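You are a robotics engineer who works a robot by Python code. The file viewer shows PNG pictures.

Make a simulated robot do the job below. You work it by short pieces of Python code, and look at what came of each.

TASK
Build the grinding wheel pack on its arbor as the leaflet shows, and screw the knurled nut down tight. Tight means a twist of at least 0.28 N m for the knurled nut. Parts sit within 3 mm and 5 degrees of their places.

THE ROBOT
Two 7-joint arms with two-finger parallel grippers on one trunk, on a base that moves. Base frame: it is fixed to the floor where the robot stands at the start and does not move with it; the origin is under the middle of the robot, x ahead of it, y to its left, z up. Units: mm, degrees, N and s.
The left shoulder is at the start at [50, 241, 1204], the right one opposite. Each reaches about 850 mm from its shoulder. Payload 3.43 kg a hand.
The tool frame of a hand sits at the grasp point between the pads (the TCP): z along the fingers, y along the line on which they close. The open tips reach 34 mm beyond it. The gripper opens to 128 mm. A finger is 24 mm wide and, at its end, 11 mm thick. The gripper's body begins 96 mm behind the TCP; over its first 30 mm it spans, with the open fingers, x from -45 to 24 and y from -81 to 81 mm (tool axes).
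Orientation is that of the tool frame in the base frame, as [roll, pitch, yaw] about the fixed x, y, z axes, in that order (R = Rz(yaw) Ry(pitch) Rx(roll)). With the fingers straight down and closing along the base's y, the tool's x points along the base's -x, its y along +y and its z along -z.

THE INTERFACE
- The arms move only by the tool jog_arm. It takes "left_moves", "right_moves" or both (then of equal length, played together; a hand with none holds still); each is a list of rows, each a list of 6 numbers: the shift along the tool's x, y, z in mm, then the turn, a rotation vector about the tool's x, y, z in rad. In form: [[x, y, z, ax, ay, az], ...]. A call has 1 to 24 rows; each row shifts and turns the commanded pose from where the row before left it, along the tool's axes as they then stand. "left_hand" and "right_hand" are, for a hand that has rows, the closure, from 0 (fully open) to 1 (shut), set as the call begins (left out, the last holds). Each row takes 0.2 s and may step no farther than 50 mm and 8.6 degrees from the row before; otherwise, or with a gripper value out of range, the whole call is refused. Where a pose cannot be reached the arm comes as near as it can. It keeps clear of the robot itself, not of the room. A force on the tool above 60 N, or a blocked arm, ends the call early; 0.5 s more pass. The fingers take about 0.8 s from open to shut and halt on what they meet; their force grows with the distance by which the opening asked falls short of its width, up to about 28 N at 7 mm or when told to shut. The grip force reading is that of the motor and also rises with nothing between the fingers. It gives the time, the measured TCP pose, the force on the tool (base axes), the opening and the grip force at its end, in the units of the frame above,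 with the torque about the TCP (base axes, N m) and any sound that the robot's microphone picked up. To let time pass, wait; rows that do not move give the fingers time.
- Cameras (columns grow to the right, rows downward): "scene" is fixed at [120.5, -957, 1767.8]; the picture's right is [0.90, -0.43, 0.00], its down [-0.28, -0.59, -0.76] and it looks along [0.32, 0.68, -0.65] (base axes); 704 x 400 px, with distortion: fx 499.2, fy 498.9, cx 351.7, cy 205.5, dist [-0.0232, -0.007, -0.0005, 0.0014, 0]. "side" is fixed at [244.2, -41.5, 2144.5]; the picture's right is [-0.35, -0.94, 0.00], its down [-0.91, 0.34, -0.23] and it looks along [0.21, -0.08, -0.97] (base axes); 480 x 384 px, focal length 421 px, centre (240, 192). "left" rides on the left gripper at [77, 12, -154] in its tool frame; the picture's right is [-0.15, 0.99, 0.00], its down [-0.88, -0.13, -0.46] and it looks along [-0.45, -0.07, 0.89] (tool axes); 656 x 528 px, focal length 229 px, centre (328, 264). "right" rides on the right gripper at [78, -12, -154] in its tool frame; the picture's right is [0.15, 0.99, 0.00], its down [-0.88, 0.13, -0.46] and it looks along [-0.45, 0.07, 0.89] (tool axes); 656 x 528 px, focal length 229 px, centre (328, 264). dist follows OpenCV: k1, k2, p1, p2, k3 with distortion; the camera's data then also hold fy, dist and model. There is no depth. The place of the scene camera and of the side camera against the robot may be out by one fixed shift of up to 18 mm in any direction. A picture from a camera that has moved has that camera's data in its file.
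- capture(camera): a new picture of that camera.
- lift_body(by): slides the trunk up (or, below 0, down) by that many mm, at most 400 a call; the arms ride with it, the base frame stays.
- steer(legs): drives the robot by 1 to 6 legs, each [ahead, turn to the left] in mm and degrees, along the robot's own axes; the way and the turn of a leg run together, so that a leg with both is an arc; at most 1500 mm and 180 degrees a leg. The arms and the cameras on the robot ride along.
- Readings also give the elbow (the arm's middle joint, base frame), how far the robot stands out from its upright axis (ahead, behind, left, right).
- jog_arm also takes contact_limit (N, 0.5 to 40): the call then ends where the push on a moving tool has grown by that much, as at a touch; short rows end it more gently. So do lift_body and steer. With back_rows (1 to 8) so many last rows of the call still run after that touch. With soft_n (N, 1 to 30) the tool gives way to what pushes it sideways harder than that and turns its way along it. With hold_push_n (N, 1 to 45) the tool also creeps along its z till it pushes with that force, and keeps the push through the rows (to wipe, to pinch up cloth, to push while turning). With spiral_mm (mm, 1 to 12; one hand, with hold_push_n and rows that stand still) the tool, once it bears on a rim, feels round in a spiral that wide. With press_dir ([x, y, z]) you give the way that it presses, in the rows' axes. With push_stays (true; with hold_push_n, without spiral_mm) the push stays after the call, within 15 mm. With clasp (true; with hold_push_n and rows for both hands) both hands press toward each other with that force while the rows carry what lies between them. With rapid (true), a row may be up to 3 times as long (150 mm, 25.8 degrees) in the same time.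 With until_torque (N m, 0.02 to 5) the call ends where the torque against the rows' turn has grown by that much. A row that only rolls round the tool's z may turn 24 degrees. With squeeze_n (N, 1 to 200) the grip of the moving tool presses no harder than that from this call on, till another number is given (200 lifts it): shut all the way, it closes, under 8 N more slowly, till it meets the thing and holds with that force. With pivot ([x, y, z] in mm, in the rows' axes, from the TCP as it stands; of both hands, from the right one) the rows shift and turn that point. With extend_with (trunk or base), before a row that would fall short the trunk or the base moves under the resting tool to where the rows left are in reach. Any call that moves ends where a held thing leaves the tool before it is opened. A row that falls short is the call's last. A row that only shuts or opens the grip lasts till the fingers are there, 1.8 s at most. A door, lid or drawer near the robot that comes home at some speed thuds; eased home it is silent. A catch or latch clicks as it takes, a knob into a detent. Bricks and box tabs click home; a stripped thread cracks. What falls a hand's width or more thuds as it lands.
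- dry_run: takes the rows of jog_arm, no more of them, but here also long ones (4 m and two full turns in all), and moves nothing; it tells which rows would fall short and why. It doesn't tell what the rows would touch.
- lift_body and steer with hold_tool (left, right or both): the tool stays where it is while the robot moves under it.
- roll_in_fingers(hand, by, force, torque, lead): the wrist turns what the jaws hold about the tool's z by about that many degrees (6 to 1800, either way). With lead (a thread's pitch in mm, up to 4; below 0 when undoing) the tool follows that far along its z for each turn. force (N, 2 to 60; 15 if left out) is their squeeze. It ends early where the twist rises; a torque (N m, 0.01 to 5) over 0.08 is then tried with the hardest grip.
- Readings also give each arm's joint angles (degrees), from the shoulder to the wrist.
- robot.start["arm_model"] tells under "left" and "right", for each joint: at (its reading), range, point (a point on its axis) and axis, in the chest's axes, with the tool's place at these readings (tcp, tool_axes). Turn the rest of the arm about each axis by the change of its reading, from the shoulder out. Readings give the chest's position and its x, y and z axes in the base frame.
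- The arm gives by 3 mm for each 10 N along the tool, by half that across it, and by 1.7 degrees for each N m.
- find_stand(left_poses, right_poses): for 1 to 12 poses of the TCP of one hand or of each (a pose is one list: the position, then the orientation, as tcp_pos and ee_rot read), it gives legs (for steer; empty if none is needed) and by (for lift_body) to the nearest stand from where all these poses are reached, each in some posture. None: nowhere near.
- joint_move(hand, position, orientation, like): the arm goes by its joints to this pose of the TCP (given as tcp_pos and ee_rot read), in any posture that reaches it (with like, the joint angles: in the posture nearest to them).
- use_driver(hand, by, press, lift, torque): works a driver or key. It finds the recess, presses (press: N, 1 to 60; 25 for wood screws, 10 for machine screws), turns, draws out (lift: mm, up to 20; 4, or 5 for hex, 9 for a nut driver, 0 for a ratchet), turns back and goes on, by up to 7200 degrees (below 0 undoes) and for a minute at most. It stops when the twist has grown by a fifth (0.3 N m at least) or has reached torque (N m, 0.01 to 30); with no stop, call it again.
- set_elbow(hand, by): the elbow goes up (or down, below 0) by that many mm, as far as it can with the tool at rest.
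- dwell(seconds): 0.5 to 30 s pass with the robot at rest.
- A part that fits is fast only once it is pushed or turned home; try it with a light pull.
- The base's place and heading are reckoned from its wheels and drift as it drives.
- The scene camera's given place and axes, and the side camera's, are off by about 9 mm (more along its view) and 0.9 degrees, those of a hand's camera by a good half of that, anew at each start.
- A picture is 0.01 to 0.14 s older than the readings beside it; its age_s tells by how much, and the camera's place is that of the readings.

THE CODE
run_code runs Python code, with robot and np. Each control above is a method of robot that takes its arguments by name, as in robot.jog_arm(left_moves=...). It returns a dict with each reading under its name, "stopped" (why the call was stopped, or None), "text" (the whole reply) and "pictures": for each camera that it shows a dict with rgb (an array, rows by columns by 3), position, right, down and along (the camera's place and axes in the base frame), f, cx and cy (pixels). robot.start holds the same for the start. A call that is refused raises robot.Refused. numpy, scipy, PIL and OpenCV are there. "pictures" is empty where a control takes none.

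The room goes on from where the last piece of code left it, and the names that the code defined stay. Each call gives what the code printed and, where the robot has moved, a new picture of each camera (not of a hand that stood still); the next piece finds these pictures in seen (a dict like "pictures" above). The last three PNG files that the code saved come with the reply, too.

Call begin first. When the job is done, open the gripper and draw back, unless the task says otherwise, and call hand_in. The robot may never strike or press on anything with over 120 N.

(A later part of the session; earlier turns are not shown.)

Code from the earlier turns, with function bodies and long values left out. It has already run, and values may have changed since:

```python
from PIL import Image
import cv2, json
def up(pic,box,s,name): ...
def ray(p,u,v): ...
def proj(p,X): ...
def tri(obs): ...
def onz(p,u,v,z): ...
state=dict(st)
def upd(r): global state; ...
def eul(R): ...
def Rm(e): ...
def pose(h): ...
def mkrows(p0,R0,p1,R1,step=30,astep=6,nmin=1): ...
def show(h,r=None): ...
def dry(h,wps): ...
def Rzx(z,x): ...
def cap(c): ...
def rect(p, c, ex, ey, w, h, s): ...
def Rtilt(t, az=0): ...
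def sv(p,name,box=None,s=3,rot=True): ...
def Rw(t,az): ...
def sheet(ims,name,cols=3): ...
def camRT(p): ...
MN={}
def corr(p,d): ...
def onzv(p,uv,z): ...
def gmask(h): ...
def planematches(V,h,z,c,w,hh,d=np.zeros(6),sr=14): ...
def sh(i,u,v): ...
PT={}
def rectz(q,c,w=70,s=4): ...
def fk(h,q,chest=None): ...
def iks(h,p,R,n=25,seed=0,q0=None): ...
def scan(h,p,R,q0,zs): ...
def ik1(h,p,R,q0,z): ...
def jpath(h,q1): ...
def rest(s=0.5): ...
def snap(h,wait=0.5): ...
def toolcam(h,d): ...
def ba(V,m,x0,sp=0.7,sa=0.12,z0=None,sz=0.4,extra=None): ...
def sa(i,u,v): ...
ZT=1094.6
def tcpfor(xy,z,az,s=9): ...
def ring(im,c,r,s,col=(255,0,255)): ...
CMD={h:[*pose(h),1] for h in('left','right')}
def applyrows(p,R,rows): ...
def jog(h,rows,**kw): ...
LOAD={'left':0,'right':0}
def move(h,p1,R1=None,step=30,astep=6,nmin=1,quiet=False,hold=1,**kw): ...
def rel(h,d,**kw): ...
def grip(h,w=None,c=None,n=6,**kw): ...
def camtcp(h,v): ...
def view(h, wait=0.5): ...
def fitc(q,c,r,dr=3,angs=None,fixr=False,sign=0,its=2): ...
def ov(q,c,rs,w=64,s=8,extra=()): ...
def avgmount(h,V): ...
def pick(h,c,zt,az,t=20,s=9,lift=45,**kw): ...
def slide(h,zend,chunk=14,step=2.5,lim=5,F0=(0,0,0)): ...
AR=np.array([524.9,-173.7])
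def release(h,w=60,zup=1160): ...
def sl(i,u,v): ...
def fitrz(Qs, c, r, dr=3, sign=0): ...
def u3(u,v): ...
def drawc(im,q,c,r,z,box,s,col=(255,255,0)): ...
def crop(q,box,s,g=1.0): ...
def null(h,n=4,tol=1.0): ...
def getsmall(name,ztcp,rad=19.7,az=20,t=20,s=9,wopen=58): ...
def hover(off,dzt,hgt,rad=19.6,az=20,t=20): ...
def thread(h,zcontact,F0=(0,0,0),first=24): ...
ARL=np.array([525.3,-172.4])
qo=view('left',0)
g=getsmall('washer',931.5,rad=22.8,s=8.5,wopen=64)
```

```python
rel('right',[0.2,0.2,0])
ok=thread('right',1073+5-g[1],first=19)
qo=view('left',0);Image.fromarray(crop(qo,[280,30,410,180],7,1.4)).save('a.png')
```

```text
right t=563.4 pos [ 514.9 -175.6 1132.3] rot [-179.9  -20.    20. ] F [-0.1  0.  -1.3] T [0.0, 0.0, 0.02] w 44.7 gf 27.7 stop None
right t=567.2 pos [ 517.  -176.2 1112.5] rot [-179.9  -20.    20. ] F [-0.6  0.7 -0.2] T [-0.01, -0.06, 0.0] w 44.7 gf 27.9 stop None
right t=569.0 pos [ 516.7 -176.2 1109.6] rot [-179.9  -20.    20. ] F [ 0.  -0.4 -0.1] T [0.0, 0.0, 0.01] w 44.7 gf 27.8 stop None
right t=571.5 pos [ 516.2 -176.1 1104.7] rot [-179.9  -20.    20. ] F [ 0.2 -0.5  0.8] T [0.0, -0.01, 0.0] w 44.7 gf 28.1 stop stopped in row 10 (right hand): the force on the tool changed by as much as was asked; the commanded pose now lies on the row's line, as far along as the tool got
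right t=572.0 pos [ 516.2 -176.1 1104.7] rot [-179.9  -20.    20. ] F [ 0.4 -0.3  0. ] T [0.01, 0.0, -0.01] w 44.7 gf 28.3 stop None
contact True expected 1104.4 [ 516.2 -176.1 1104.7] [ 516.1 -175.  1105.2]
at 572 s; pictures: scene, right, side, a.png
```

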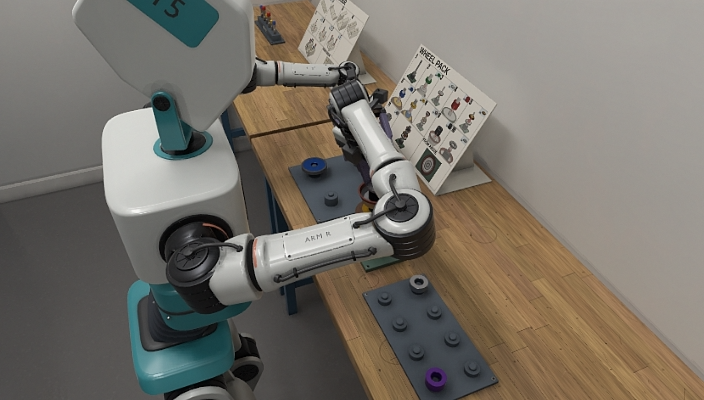

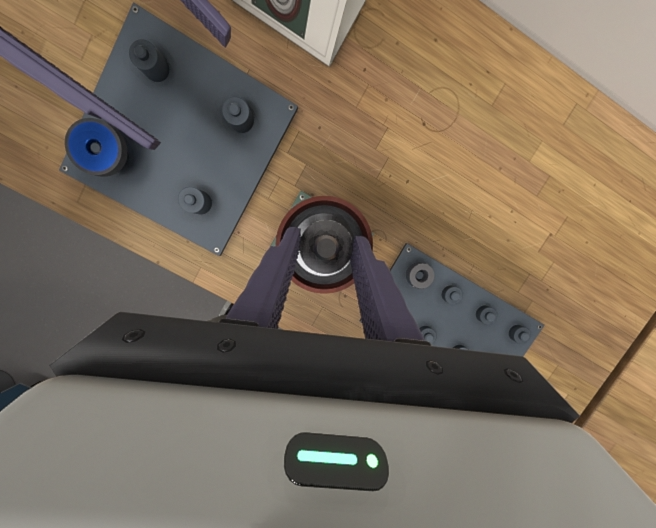

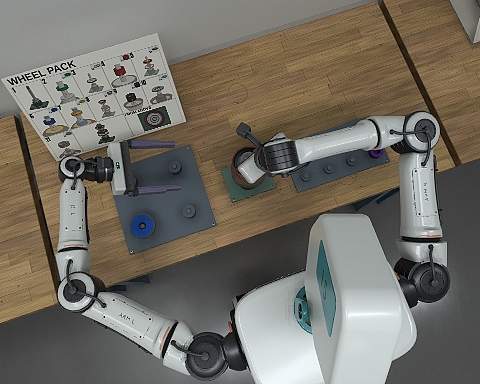

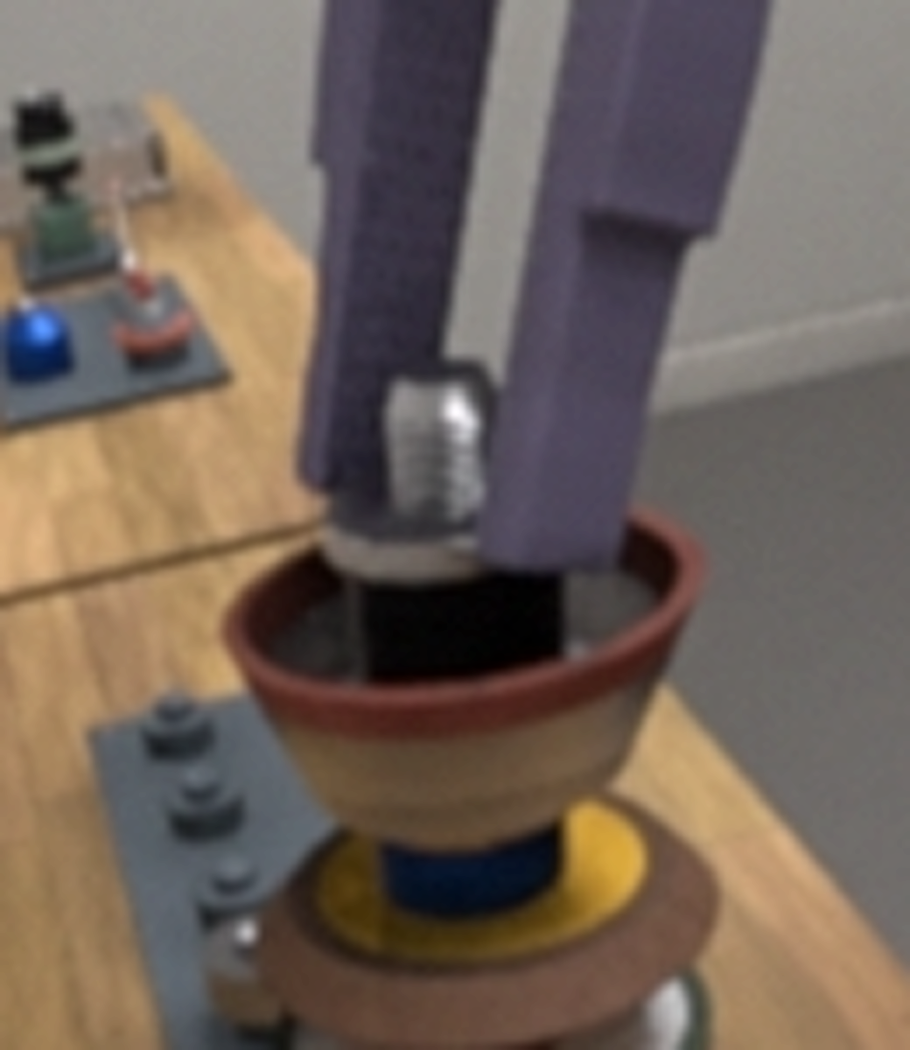

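```python
release('right',w=58)
move('right',[540,-380,1160],Rw(20,20),quiet=True)
P=PT['nut']
move('right',[551,-360,1040],Rw(0,10))
move('right',[P[0],P[1],962],Rw(0,10),step=12)
ims=[];cs=[]
for az in (10,-70,-140,10):
    r=move('right',[P[0],P[1],962],Rw(0,az),quiet=True) if az!=-140 else None
    if r is None:continue
    if r['bad']:break
    q=view('right');c,r_,e=fitc(q,P,19.7,sign=-1);c3,r3,e3=fitc(q,c,10.5,2,sign=1);print(az,c,r_,e,c3,r3,e3,CMD['right'][0],state['right_joint angles']);cs.append(c)
    ims.append(ov(q,c,[19.7,10.5]))
sheet(ims,'a.png',3)
```

```text
right t=573.8 pos [ 516.2 -176.1 1104.7] rot [-179.9  -20.    20. ] F [ 0.  -0.5 -0.1] T [0.0, 0.01, 0.01] w 57.4 gf 0.1 stop None
right t=576.0 pos [ 516.9 -175.7 1160.6] rot [-179.9  -20.    20. ] F [ 0.4  0.2 -0.2] T [0.05, 0.04, 0.0] w 57.4 gf 0.0 stop None
right t=579.4 pos [ 550.8 -360.2 1040.5] rot [179.9   0.3  10.2] F [-0.7  0.2  0.3] T [0.02, 0.02, 0.01] w 57.4 gf 0.0 stop None
right t=581.3 pos [ 551.  -343.9  962. ] rot [179.9   0.2  10.3] F [-0.4 -0.6 -0.9] T [0.02, -0.02, -0.01] w 57.4 gf 0.1 stop None
10 [ 551.4 -340.6  916. ] 20.26 0.09 [ 551.4 -340.7  916. ] 10.52 0.02 [ 550.9 -342.8  962. ] [88.0, 36.2, -88.0, 94.3, -91.5, 91.2, 46.9]
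-70 [ 552.  -339.5  916. ] 20.14 0.07 [ 552.  -339.4  916. ] 10.6 0.07 [ 550.8 -342.9  962. ] [88.1, 36.4, -87.9, 94.6, -91.5, 91.1, 126.8]
10 [ 551.2 -341.4  916. ] 20.2 0.09 [ 551.3 -341.5  916. ] 10.59 0.1 [ 550.9 -342.8  961.9] [87.8, 36.1, -88.3, 94.4, -91.9, 90.7, 46.9]
at 590 s; pictures: scene, right, side, a.png
```

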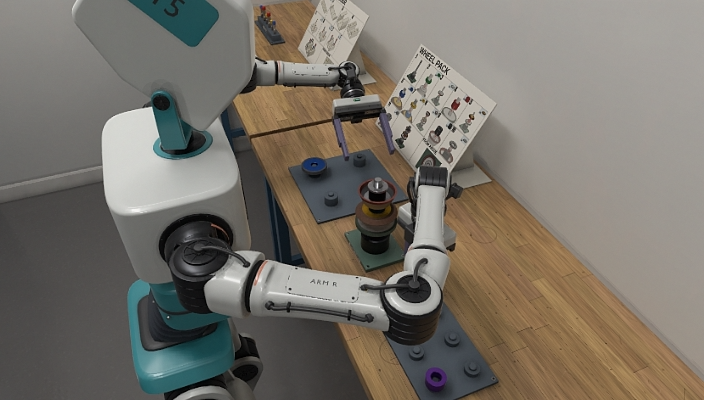

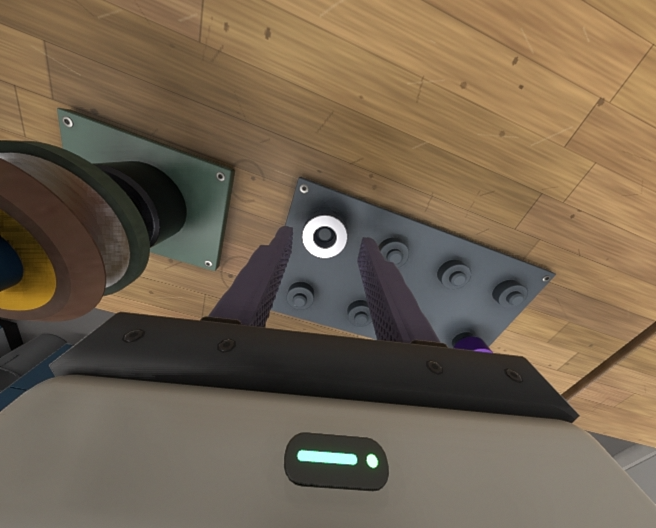

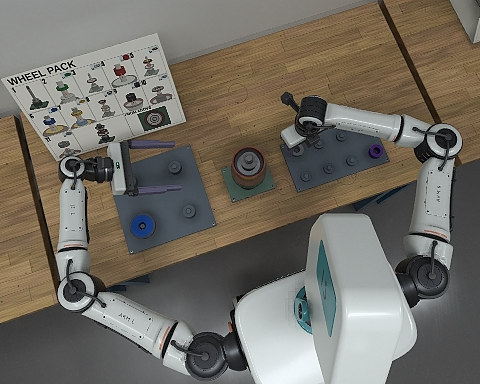

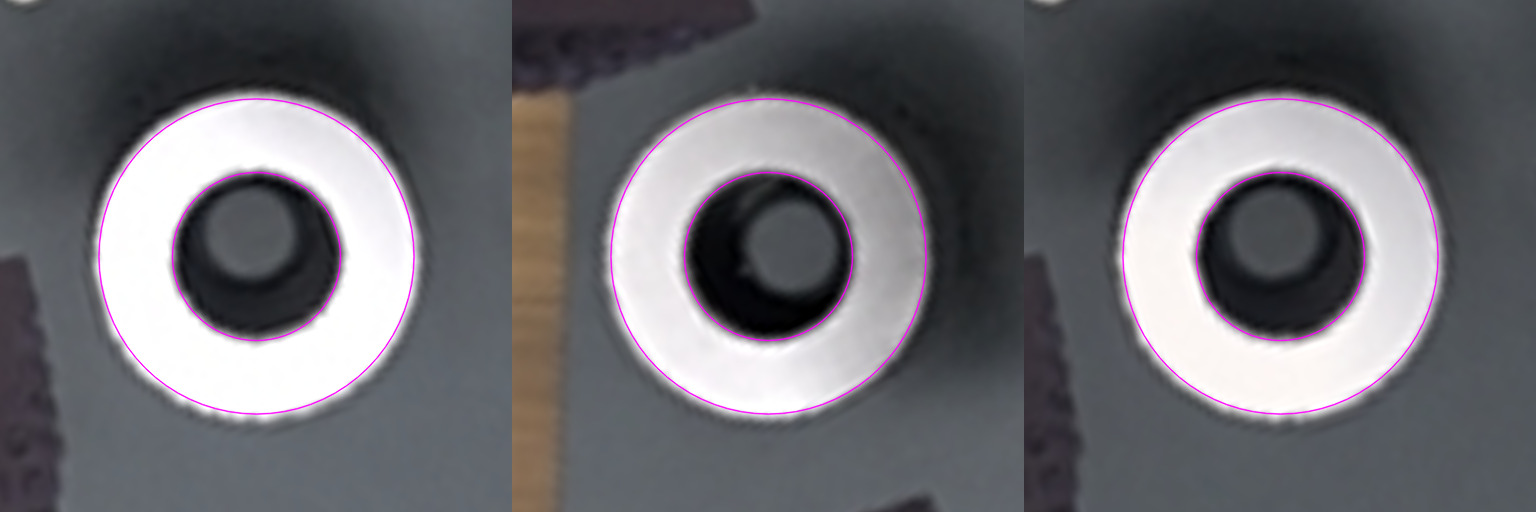

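```python
MN['right']=(MN['right'][0],MN['right'][1]+[1.3,0,0])
N0=np.array([552.5,-340.8])
move('right',[*N0,962],Rw(0,-70))
r=move('right',[*N0,937.5],Rw(0,-70),step=3,contact_limit=4)
if not r['bad']:
    grip('right',c=1,n=8,squeeze_n=10);grip('right',w=54)
    move('right',CMD['right'][0],Rw(0,20),astep=6)
    grip('right',c=1,n=8,squeeze_n=200)
    zp=CMD['right'][0][2];dzt=916-zp
    rel('right',[0,0,14],step=2);rel('right',[0,0,40],step=10)
    q=view('right');c2,r_,e=fitc(q,[*CMD['right'][0][:2],CMD['right'][0][2]+dzt],10.5,2,sign=1);print(c2,r_,e,CMD['right'][0],dzt)
    Image.fromarray(ov(q,c2,[20,10.5])).save('a.png')
```

```text
right t=592.8 pos [ 553.2 -342.1  961.6] rot [179.9   0.  -70.1] F [-0.6  0.7 -0.3] T [0.0, 0.02, -0.01] w 57.4 gf 0.1 stop None
right t=594.9 pos [ 552.  -340.5  938.5] rot [180.   -0.1 -69.9] F [-0.7 -0.1  0. ] T [0.05, -0.02, 0.01] w 57.4 gf 0.1 stop None
right t=598.1 pos [ 552.1 -340.4  938.5] rot [-179.9   -0.1  -69.9] F [0.4 0.6 0.7] T [0.0, -0.02, 0.06] w 40.2 gf 8.3 stop None
right t=599.9 pos [ 552.1 -340.5  938.5] rot [-179.9   -0.1  -69.9] F [ 0.3 -0.3 -0.2] T [0.01, -0.04, -0.01] w 54.2 gf 0.0 stop None
right t=603.3 pos [ 552.3 -340.3  938.7] rot [179.8   0.1  19.8] F [0.6 0.1 0.5] T [0.03, 0.02, -0.01] w 54.2 gf 0.2 stop None
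right t=605.4 pos [ 552.2 -340.8  938.8] rot [179.8   0.1  19.9] F [ 0.5 -0.3  0.2] T [-0.04, 0.02, 0.02] w 39.8 gf 27.8 stop None
right t=607.5 pos [ 552.1 -341.8  951.9] rot [179.8   0.1  19.9] F [ 0.4 -0.9 -1.6] T [-0.01, -0.04, 0.01] w 39.8 gf 28.2 stop None
right t=608.7 pos [ 552.4 -339.5  990.8] rot [179.8   0.1  19.9] F [-1.2  1.3 -1.2] T [0.02, 0.0, 0.02] w 39.8 gf 28.4 stop None
[ 552.6 -341.   969.7] 10.74 0.09 [ 552.3 -340.6  991.7] -21.987499999999955
at 609 s; pictures: scene, right, side, a.png
```

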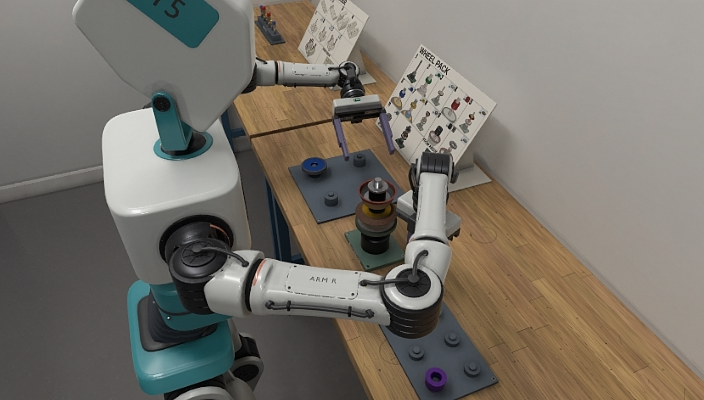

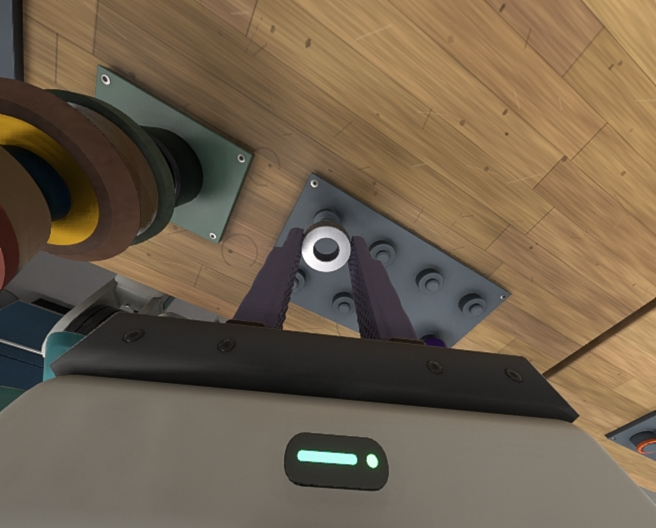

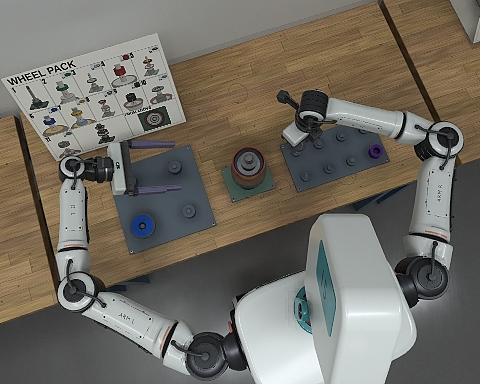

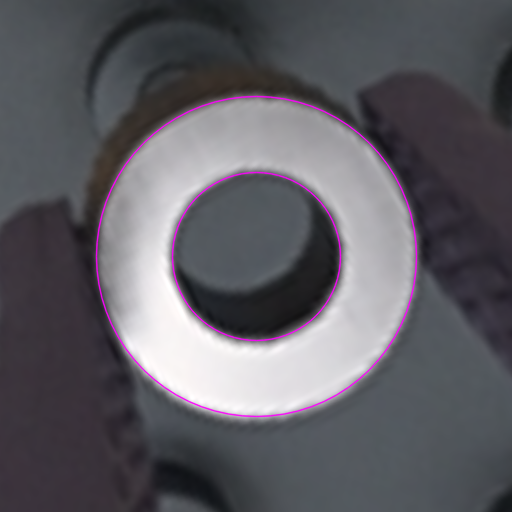

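```python
LOAD['right']=1.0
ARN=np.array([525.8,-173.2])
move('right',[545,-345,1070],Rw(0,20),step=15)
print(state['right_elbow'],state['right_joint angles'])
r=upd(robot.set_elbow(hand='right',by=90));print(state['right_elbow'],state['right_joint angles']);show('right')
r=dry('right',[([540,-330,1160],Rw(0,20)),([*ARN,1160],Rw(0,20)),([*ARN,1130],Rw(0,20)),([*ARN,1130],Rw(0,110)),([*ARN,1120],Rw(0,20)),([*ARN,1115],Rw(0,-80))])
```

```text
right t=610.8 pos [ 544.7 -345.3 1069.7] rot [179.8   0.1  19.8] F [-0.4  0.  -0.9] T [0.01, -0.03, -0.01] w 39.8 gf 27.6 stop None
[366.8, -582.3, 1242.2] [97.8, 35.6, -82.1, 92.8, -83.0, 102.2, 36.9]
[345.6, -568.9, 1330.4] [119.5, 33.1, -112.9, 92.9, -65.9, 83.7, 31.9]
right t=612.1 pos [ 544.9 -345.3 1069.1] rot [179.9   0.   19.9] F [ 1.1  1.1 -0.4] T [0.01, 0.01, 0.0] w 39.8 gf 28.3 stop None
every row is in reach
at 612 s; pictures: scene, right, side
```

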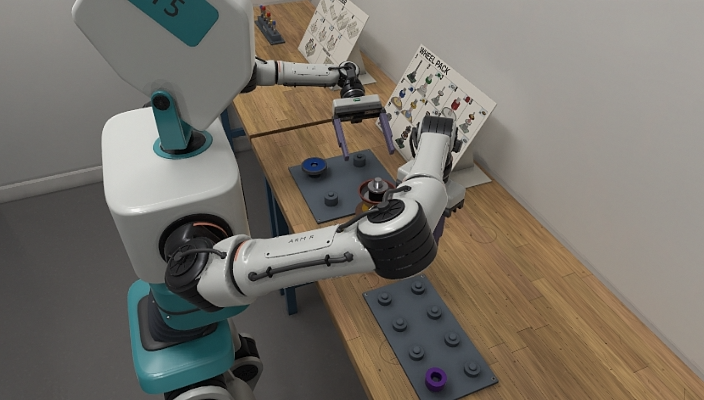

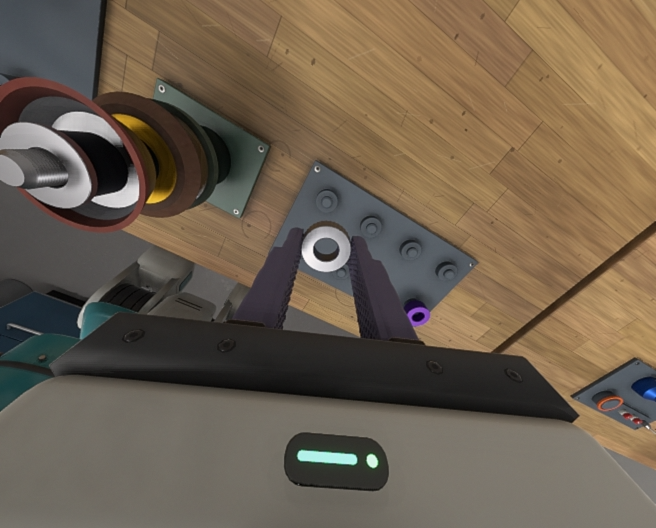

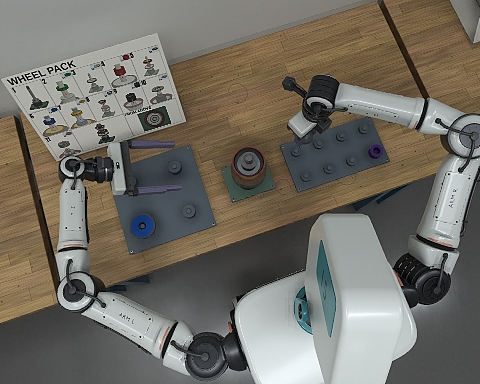

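```python
move('right',[540,-330,1160],Rw(0,20),step=15)
move('right',[*ARN,1160],Rw(0,20),step=15)
move('right',[*ARN,1138],Rw(0,20),step=5)
print(state['right_elbow'],state['right_joint angles'])
OBS=([580,-10,1015],Rw(85,-105))
r=dry('left',[OBS])
if 'every row' in r['text']:
    move('left',*OBS,step=10,astep=4);print(state['left_joint angles'])
qo=view('left');print(qo['position'])
def side(q,z0=1075,w=120,hh=100,s=9,g=1.3,xy=None):
    if xy is None:xy=ARL
    d=np.array([*xy,0])-[*q['position'][:2],0];d/=np.linalg.norm(d);ex=np.cross(d,[0,0,1])
    im=np.clip(rect(q,[*xy,z0],ex,(0,0,1),w,hh,s).astype(float)*g,0,255).astype(np.uint8)
    for z in range(int((z0-hh/2)//10*10+10),int(z0+hh/2),10):
        y=int((z0+hh/2-z)*s);cv2.line(im,(0,y),(40,y),(255,255,0),1);cv2.putText(im,str(z),(42,y+5),0,0.5,(255,255,0),1)
    cv2.line(im,(int(w*s/2),0),(int(w*s/2),30),(255,255,0),1)
    return im
Image.fromarray(side(qo,1085)).save('a.png')
q=view('right');print('nut',fitc(q,[*ARN,CMD['right'][0][2]+dzt],10.5,2,sign=1),'rim',fitc(q,[*ARN,1063.5],44.4,2.5,angs=np.r_[-30:75:3]),CMD['right'][0])
sheet([ov(q,[*ARN,1078],[22.8],110,6),ov(q,[*ARN,1063.5],[44.4],110,6)],'b.png',2)
```

```text
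right t=614.0 pos [ 540.3 -330.9 1162.3] rot [179.8   0.1  19.9] F [-0.1  0.1 -0.8] T [-0.01, 0.02, 0.01] w 39.8 gf 27.9 stop None
right t=616.9 pos [ 525.6 -171.6 1162. ] rot [-179.9   -0.2   20. ] F [ 0.9 -0.8 -1.2] T [0.01, -0.05, 0.02] w 39.8 gf 28.1 stop None
right t=618.1 pos [ 525.6 -172.7 1138. ] rot [-179.9   -0.2   20. ] F [ 0.4 -0.1 -0.9] T [0.01, 0.03, 0.01] w 39.8 gf 28.0 stop None
[373.6, -432.3, 1375.4] [123.6, 6.8, -105.8, 76.3, -55.1, 88.1, 42.7]
every row is in reach
left t=619.7 pos [ 580.7  -11.9 1016.2] rot [-178.3  -85.1 -106.4] F [ 0.5 -1.1  0.4] T [-0.03, 0.01, -0.01] w 111.6 gf 0.1 stop None
[69.4, 42.7, -85.1, 54.2, -12.1, 89.9, -106.4]
[ 610.3  136.7 1108.8]
nut (array([ 526.3, -173.4, 1116. ]), 10.71, 0.1) rim (array([ 525.8, -173.3, 1063.5]), 44.6, 0.08) [ 525.7 -173.1 1138. ]
at 621 s; pictures: scene, right, left, side, a.png, b.png
```

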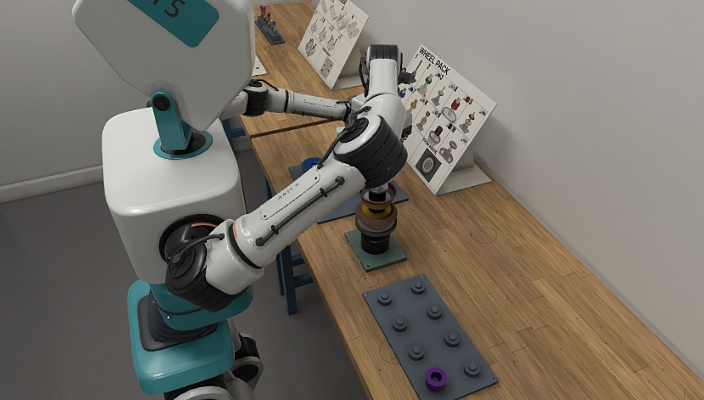

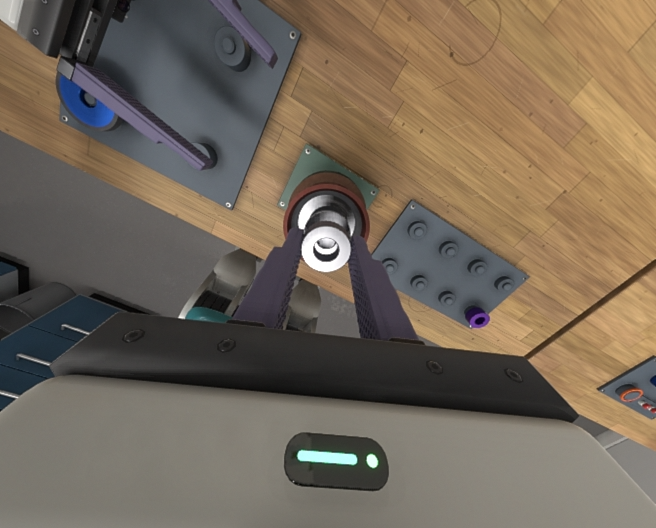

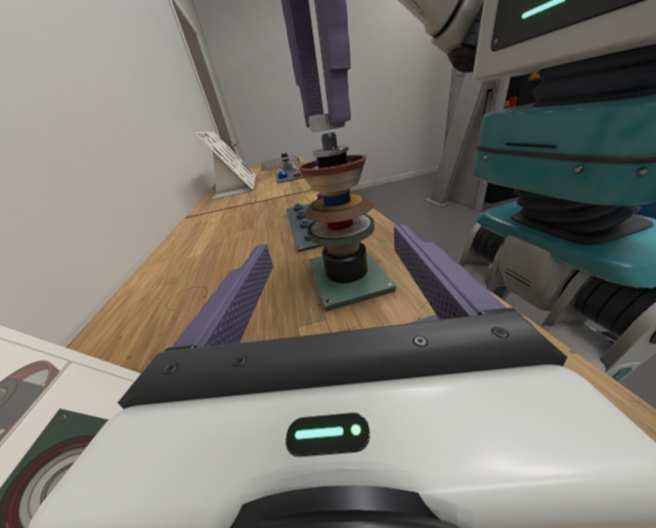

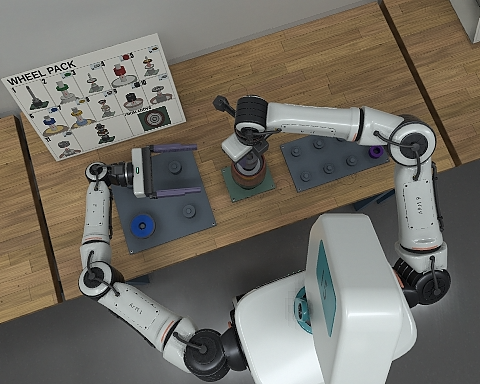

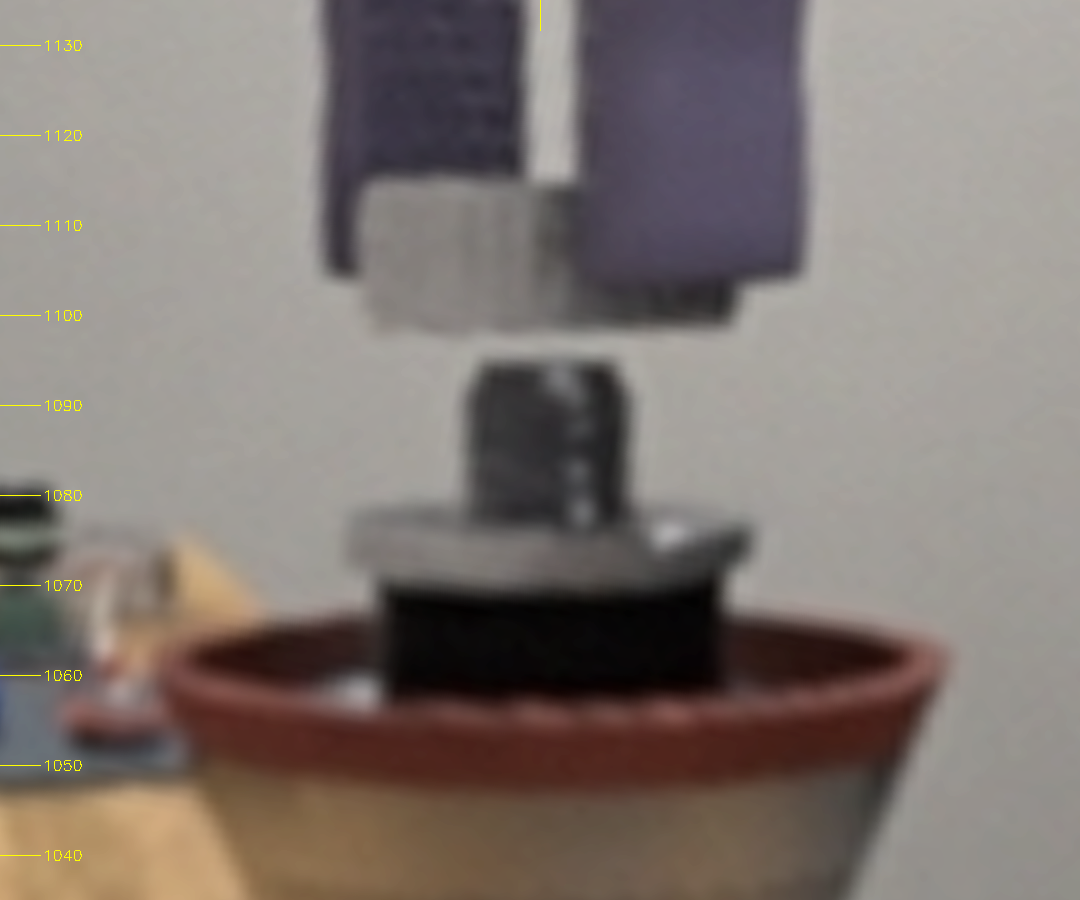

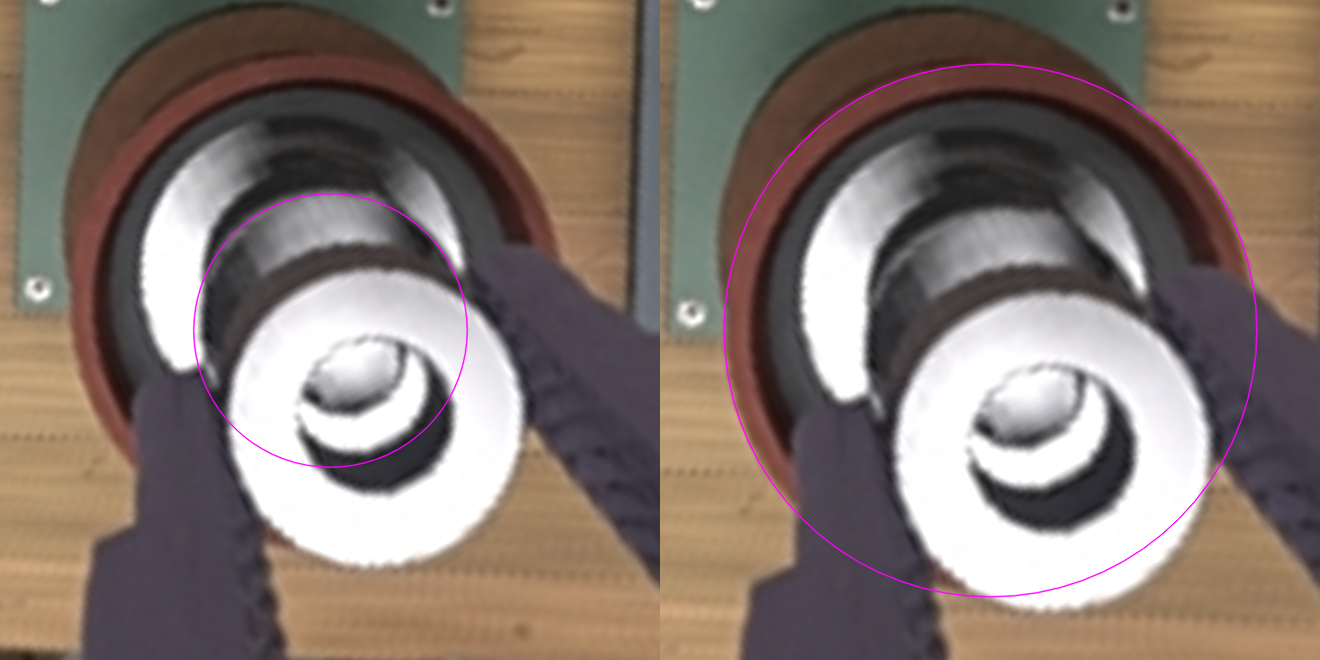

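```python
move('right',CMD['right'][0]+[-0.3,0.1,0],Rw(0,130),astep=7)
print(state['right_joint angles'])
qo=view('left');im0=side(qo,1090,80,70,9)
r=rel('right',[0,0,-16],step=0.8,contact_limit=4,hold=3)
rest();show('right')
qo=view('left',0);sheet([im0,side(qo,1090,80,70,9)],'a.png',2)
```

```text
right t=624.5 pos [ 525.6 -172.9 1140.8] rot [-180.     0.   130.3] F [-0.9 -1.  -1.6] T [0.03, 0.02, -0.02] w 39.8 gf 28.2 stop None
[113.4, 8.2, -91.2, 76.0, -67.9, 97.6, -62.7]
right t=629.7 pos [ 525.5 -171.4 1123.5] rot [179.9  -0.1 130.3] F [-1.8  1.1 -0.7] T [0.03, 0.02, -0.01] w 39.8 gf 27.6 stop None
right t=630.2 pos [ 525.5 -171.4 1123.5] rot [179.9  -0.1 130.3] F [-2.8  1.1 -0.6] T [0.02, 0.03, -0.02] w 39.8 gf 27.7 stop None
at 630 s; pictures: scene, right, side, a.png
```

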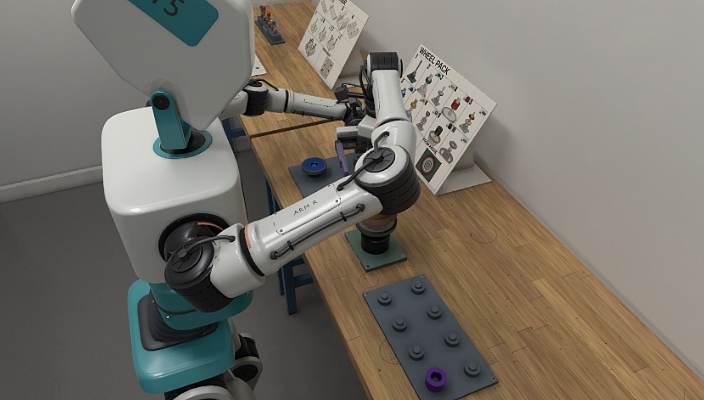

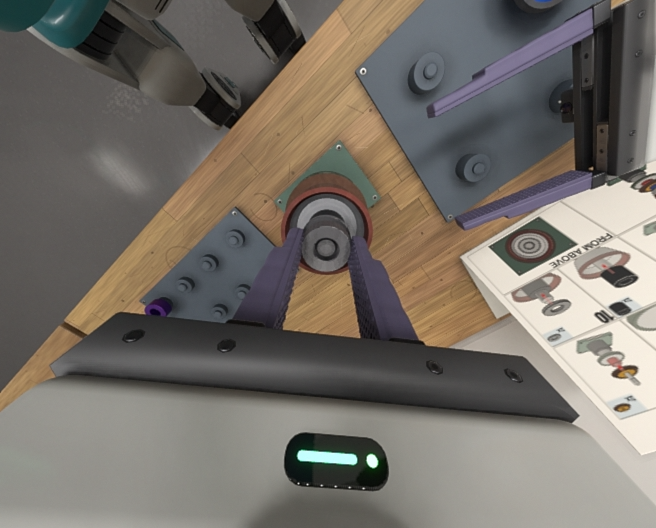

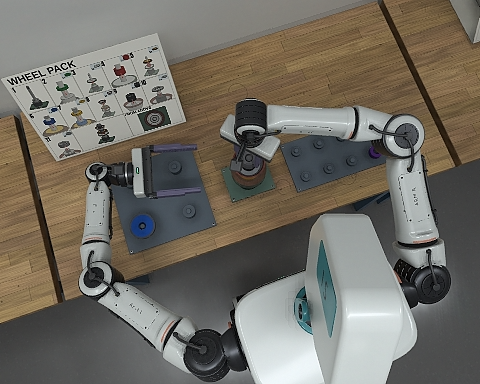

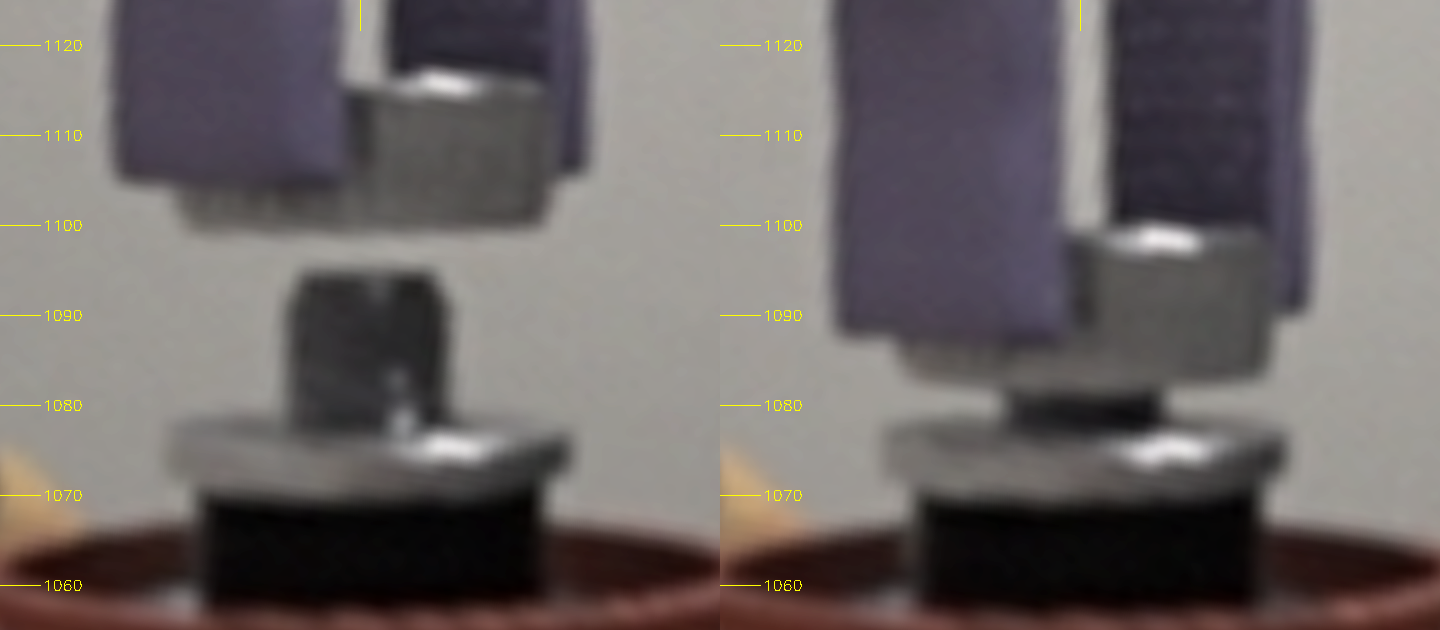

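```python
null('right',3,1.0)
r=rel('right',[0,0,-9],step=0.5,contact_limit=4,hold=3)
rest();show('right')
qo=view('left',0);Image.fromarray(side(qo,1090,80,70,9)).save('a.png')
```

```text
right t=631.7 pos [ 525.5 -171.4 1123.5] rot [179.9  -0.1 130.3] F [-0.3  0.2 -0.8] T [0.03, 0.02, -0.01] w 39.8 gf 27.5 stop None
right t=633.7 pos [ 525.5 -171.4 1123.5] rot [179.9  -0.1 130.3] F [0.5 0.7 0.8] T [-0.02, 0.0, 0.0] w 39.8 gf 28.1 stop stopped in row 4 (right hand): the force on the tool changed by as much as was asked; the commanded pose now lies on the row's line, as far along as the tool got
right t=634.2 pos [ 525.5 -171.5 1123.5] rot [179.9  -0.1 130.3] F [-1.   3.3  0. ] T [0.01, 0.0, -0.03] w 39.8 gf 27.6 stop None
at 634 s; pictures: scene, side, a.png
```

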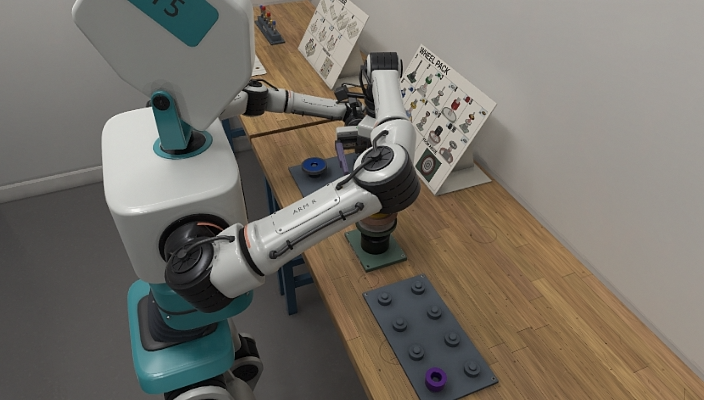

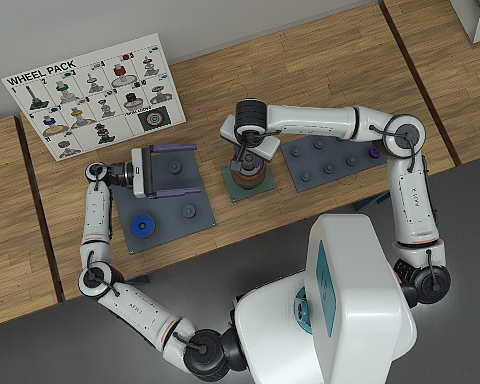

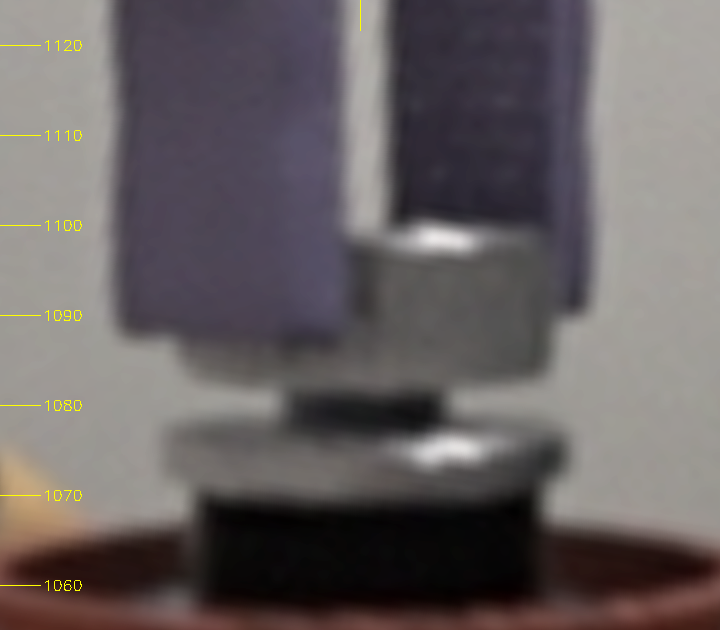

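```python
null('right',2,1.2)
for i in range(2):
    r=jog('right',[[0,0,0,0,0,float(np.radians(7))]]*15+[[0.]*6]*2,hold_push_n=4,until_torque=0.2)
    show('right');print(state['right_joint angles'])
    if r['bad']:break
print(r['text'][-700:])
qo=view('left');Image.fromarray(side(qo,1090,80,70,9)).save('a.png')
```

```text
right t=635.7 pos [ 525.5 -171.5 1123.5] rot [179.9  -0.1 130.3] F [ 2.   2.3 -0.9] T [0.04, 0.01, 0.02] w 39.8 gf 27.0 stop None
right t=637.2 pos [ 525.5 -171.4 1123.5] rot [179.9  -0.1 130.3] F [-1.3  0.8 -3. ] T [0.08, -0.02, 0.0] w 39.8 gf 28.4 stop None
right t=640.8 pos [ 525.7 -171.4 1123. ] rot [179.9  -0.1  25.1] F [0.6 0.5 3.1] T [-0.01, 0.01, 0.05] w 39.8 gf 28.5 stop None
[119.8, 7.5, -102.9, 77.6, -59.5, 88.7, 39.7]
right t=644.4 pos [ 525.6 -171.6 1122.7] rot [179.9  -0.1 -80.3] F [ 0.5 -0.8  3.1] T [-0.06, 0.03, -0.01] w 39.8 gf 28.0 stop None
[129.6, 3.9, -117.3, 77.5, -45.7, 80.3, 138.4]
, 89.9, -106.4]
left_elbow: [359.0, 264.4, 1122.2]
right_tcp_pos: [525.6, -171.6, 1122.7]
right_ee_rot: [179.9, -0.1, -80.3]
right_ft_force: [0.5, -0.8, 3.1]
right_mean force: [0.17, 0.07, 1.57]
right_wrist_torque: [-0.06, 0.03, -0.01]
right_grip_width: 39.8
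right_finger_force: 28.0
right_joint angles: [129.6, 3.9, -117.3, 77.5, -45.7, 80.3, 138.4]
right_elbow: [356.8, -416.0, 1395.6]
right joints allow a turn about the tool's z of: [50.0, -320.0]
trunk travel left (down, up): [-377.0, 24.0]
robot x, y, heading: [69.2, -161.5, -1.7]
stands out: [610.0, 280.0, 498.0, 312.0]
chest position: [68.5, -166.7, 1205.5]
chest axes: [[0.9996, -0.027, 0.0001], [0.027, 0.9996, 0.0], [-0.0001, 0.0, 1.0]]
at 645 s; pictures: scene, right, side, a.png
```

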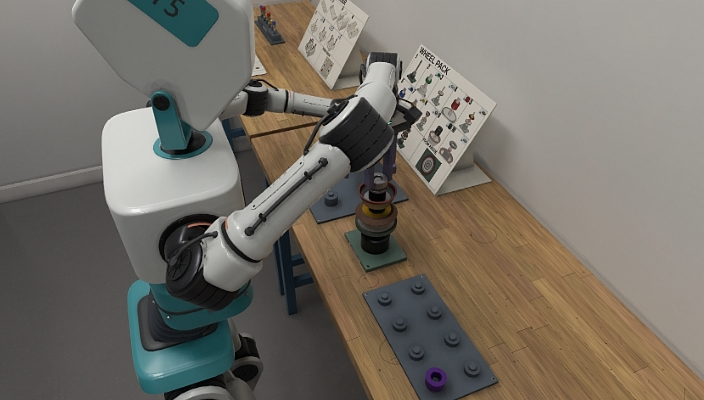

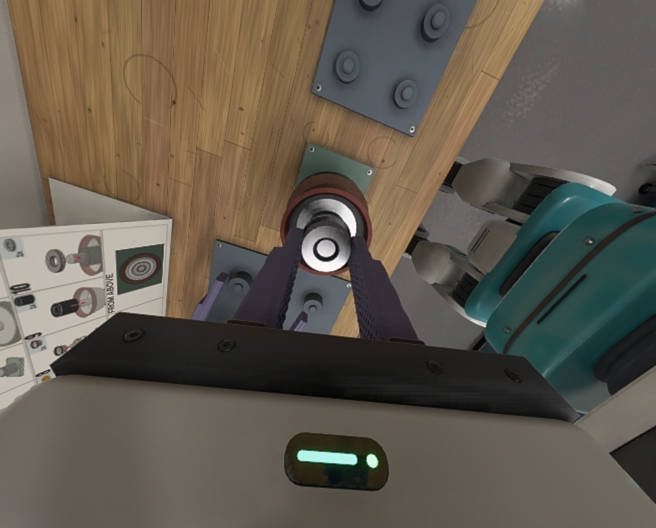

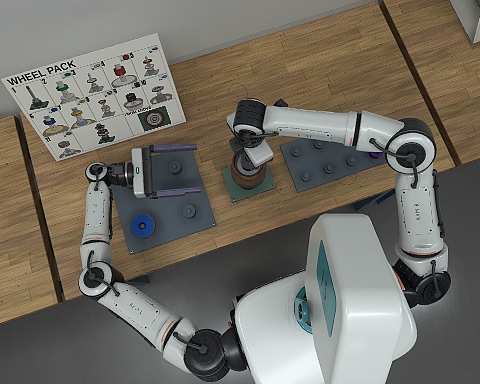

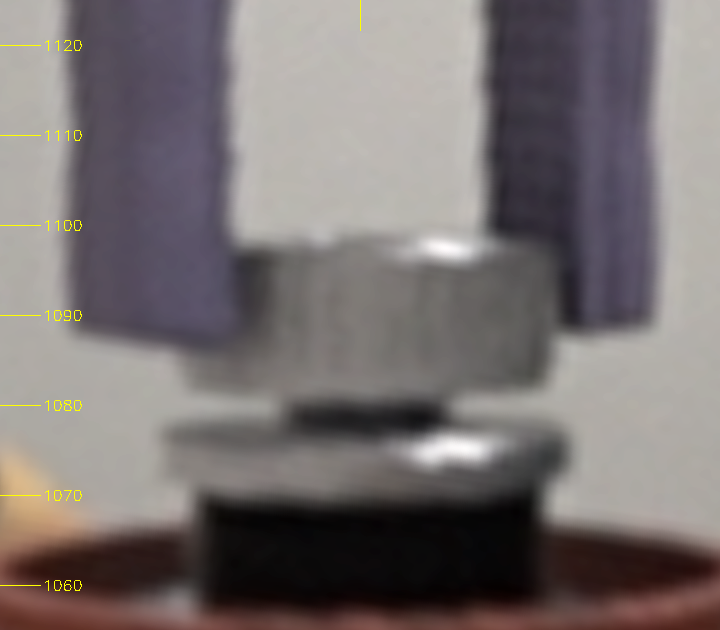

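```python
def curaz():
    R=CMD['right'][1];return np.degrees(np.arctan2(R[1,0],R[0,0]))
def back(to=130):
    jog('right',[[0.]*6]*5,right_hand=1-50/128)
    d=to-curaz();n=int(np.ceil(abs(d)/14))
    r=jog('right',[[0,0,0,0,0,float(-np.radians(d/n))]]*n+[[0.]*6],contact_limit=8) if False else jog('right',[[0,0,0,0,0,float(-np.radians(d/n))]]*n+[[0.]*6])
    if r['bad']:show('right');return False
    jog('right',[[0.]*6]*6,right_hand=1.0);return True
def stroke(lim=0.15):
    r=jog('right',[[0,0,0,0,0,float(np.radians(9.5))]]*22+[[0.]*6]*2,hold_push_n=3,until_torque=lim)
    show('right');return r
ims=[]
for k in range(3):
    if not back():break
    show('right')
    r=stroke()
    ims.append(side(view('left'),1088,70,50,9))
    if r['bad']:break
sheet(ims,'a.png',3)
```

```text
right t=651.9 pos [ 524.6 -173.5 1123.1] rot [-179.9   -0.2  130.4] F [-0.6 -0.7  0.3] T [-0.01, 0.01, -0.02] w 39.8 gf 28.1 stop None
right t=656.9 pos [ 527.1 -172.4 1120.7] rot [-179.9   -0.2  -79.1] F [-0.8 -2.5  4.1] T [0.02, 0.0, 0.03] w 39.8 gf 28.0 stop None
right t=664.6 pos [ 524.6 -172.2 1120.5] rot [-179.9   -0.3  130.5] F [ 0.3 -1.  -0.1] T [-0.01, 0.02, -0.02] w 39.6 gf 28.1 stop None
right t=669.6 pos [ 525.9 -171.9 1118.7] rot [-180.    -0.2  -79.1] F [-0.6 -1.9  3.2] T [0.02, -0.05, 0.05] w 39.6 gf 27.8 stop None
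right t=676.8 pos [ 526.2 -173.6 1118.4] rot [179.8  -0.1 130.6] F [-0.2 -0.2 -0.6] T [0.01, -0.01, -0.02] w 40.0 gf 27.7 stop None
right t=681.8 pos [ 526.3 -172.6 1118.6] rot [180.   -0.1 -78.4] F [ 0.4 -0.7  1.4] T [-0.02, -0.14, -0.04] w 40.0 gf 27.9 stop None
at 682 s; pictures: scene, right, side, a.png
```

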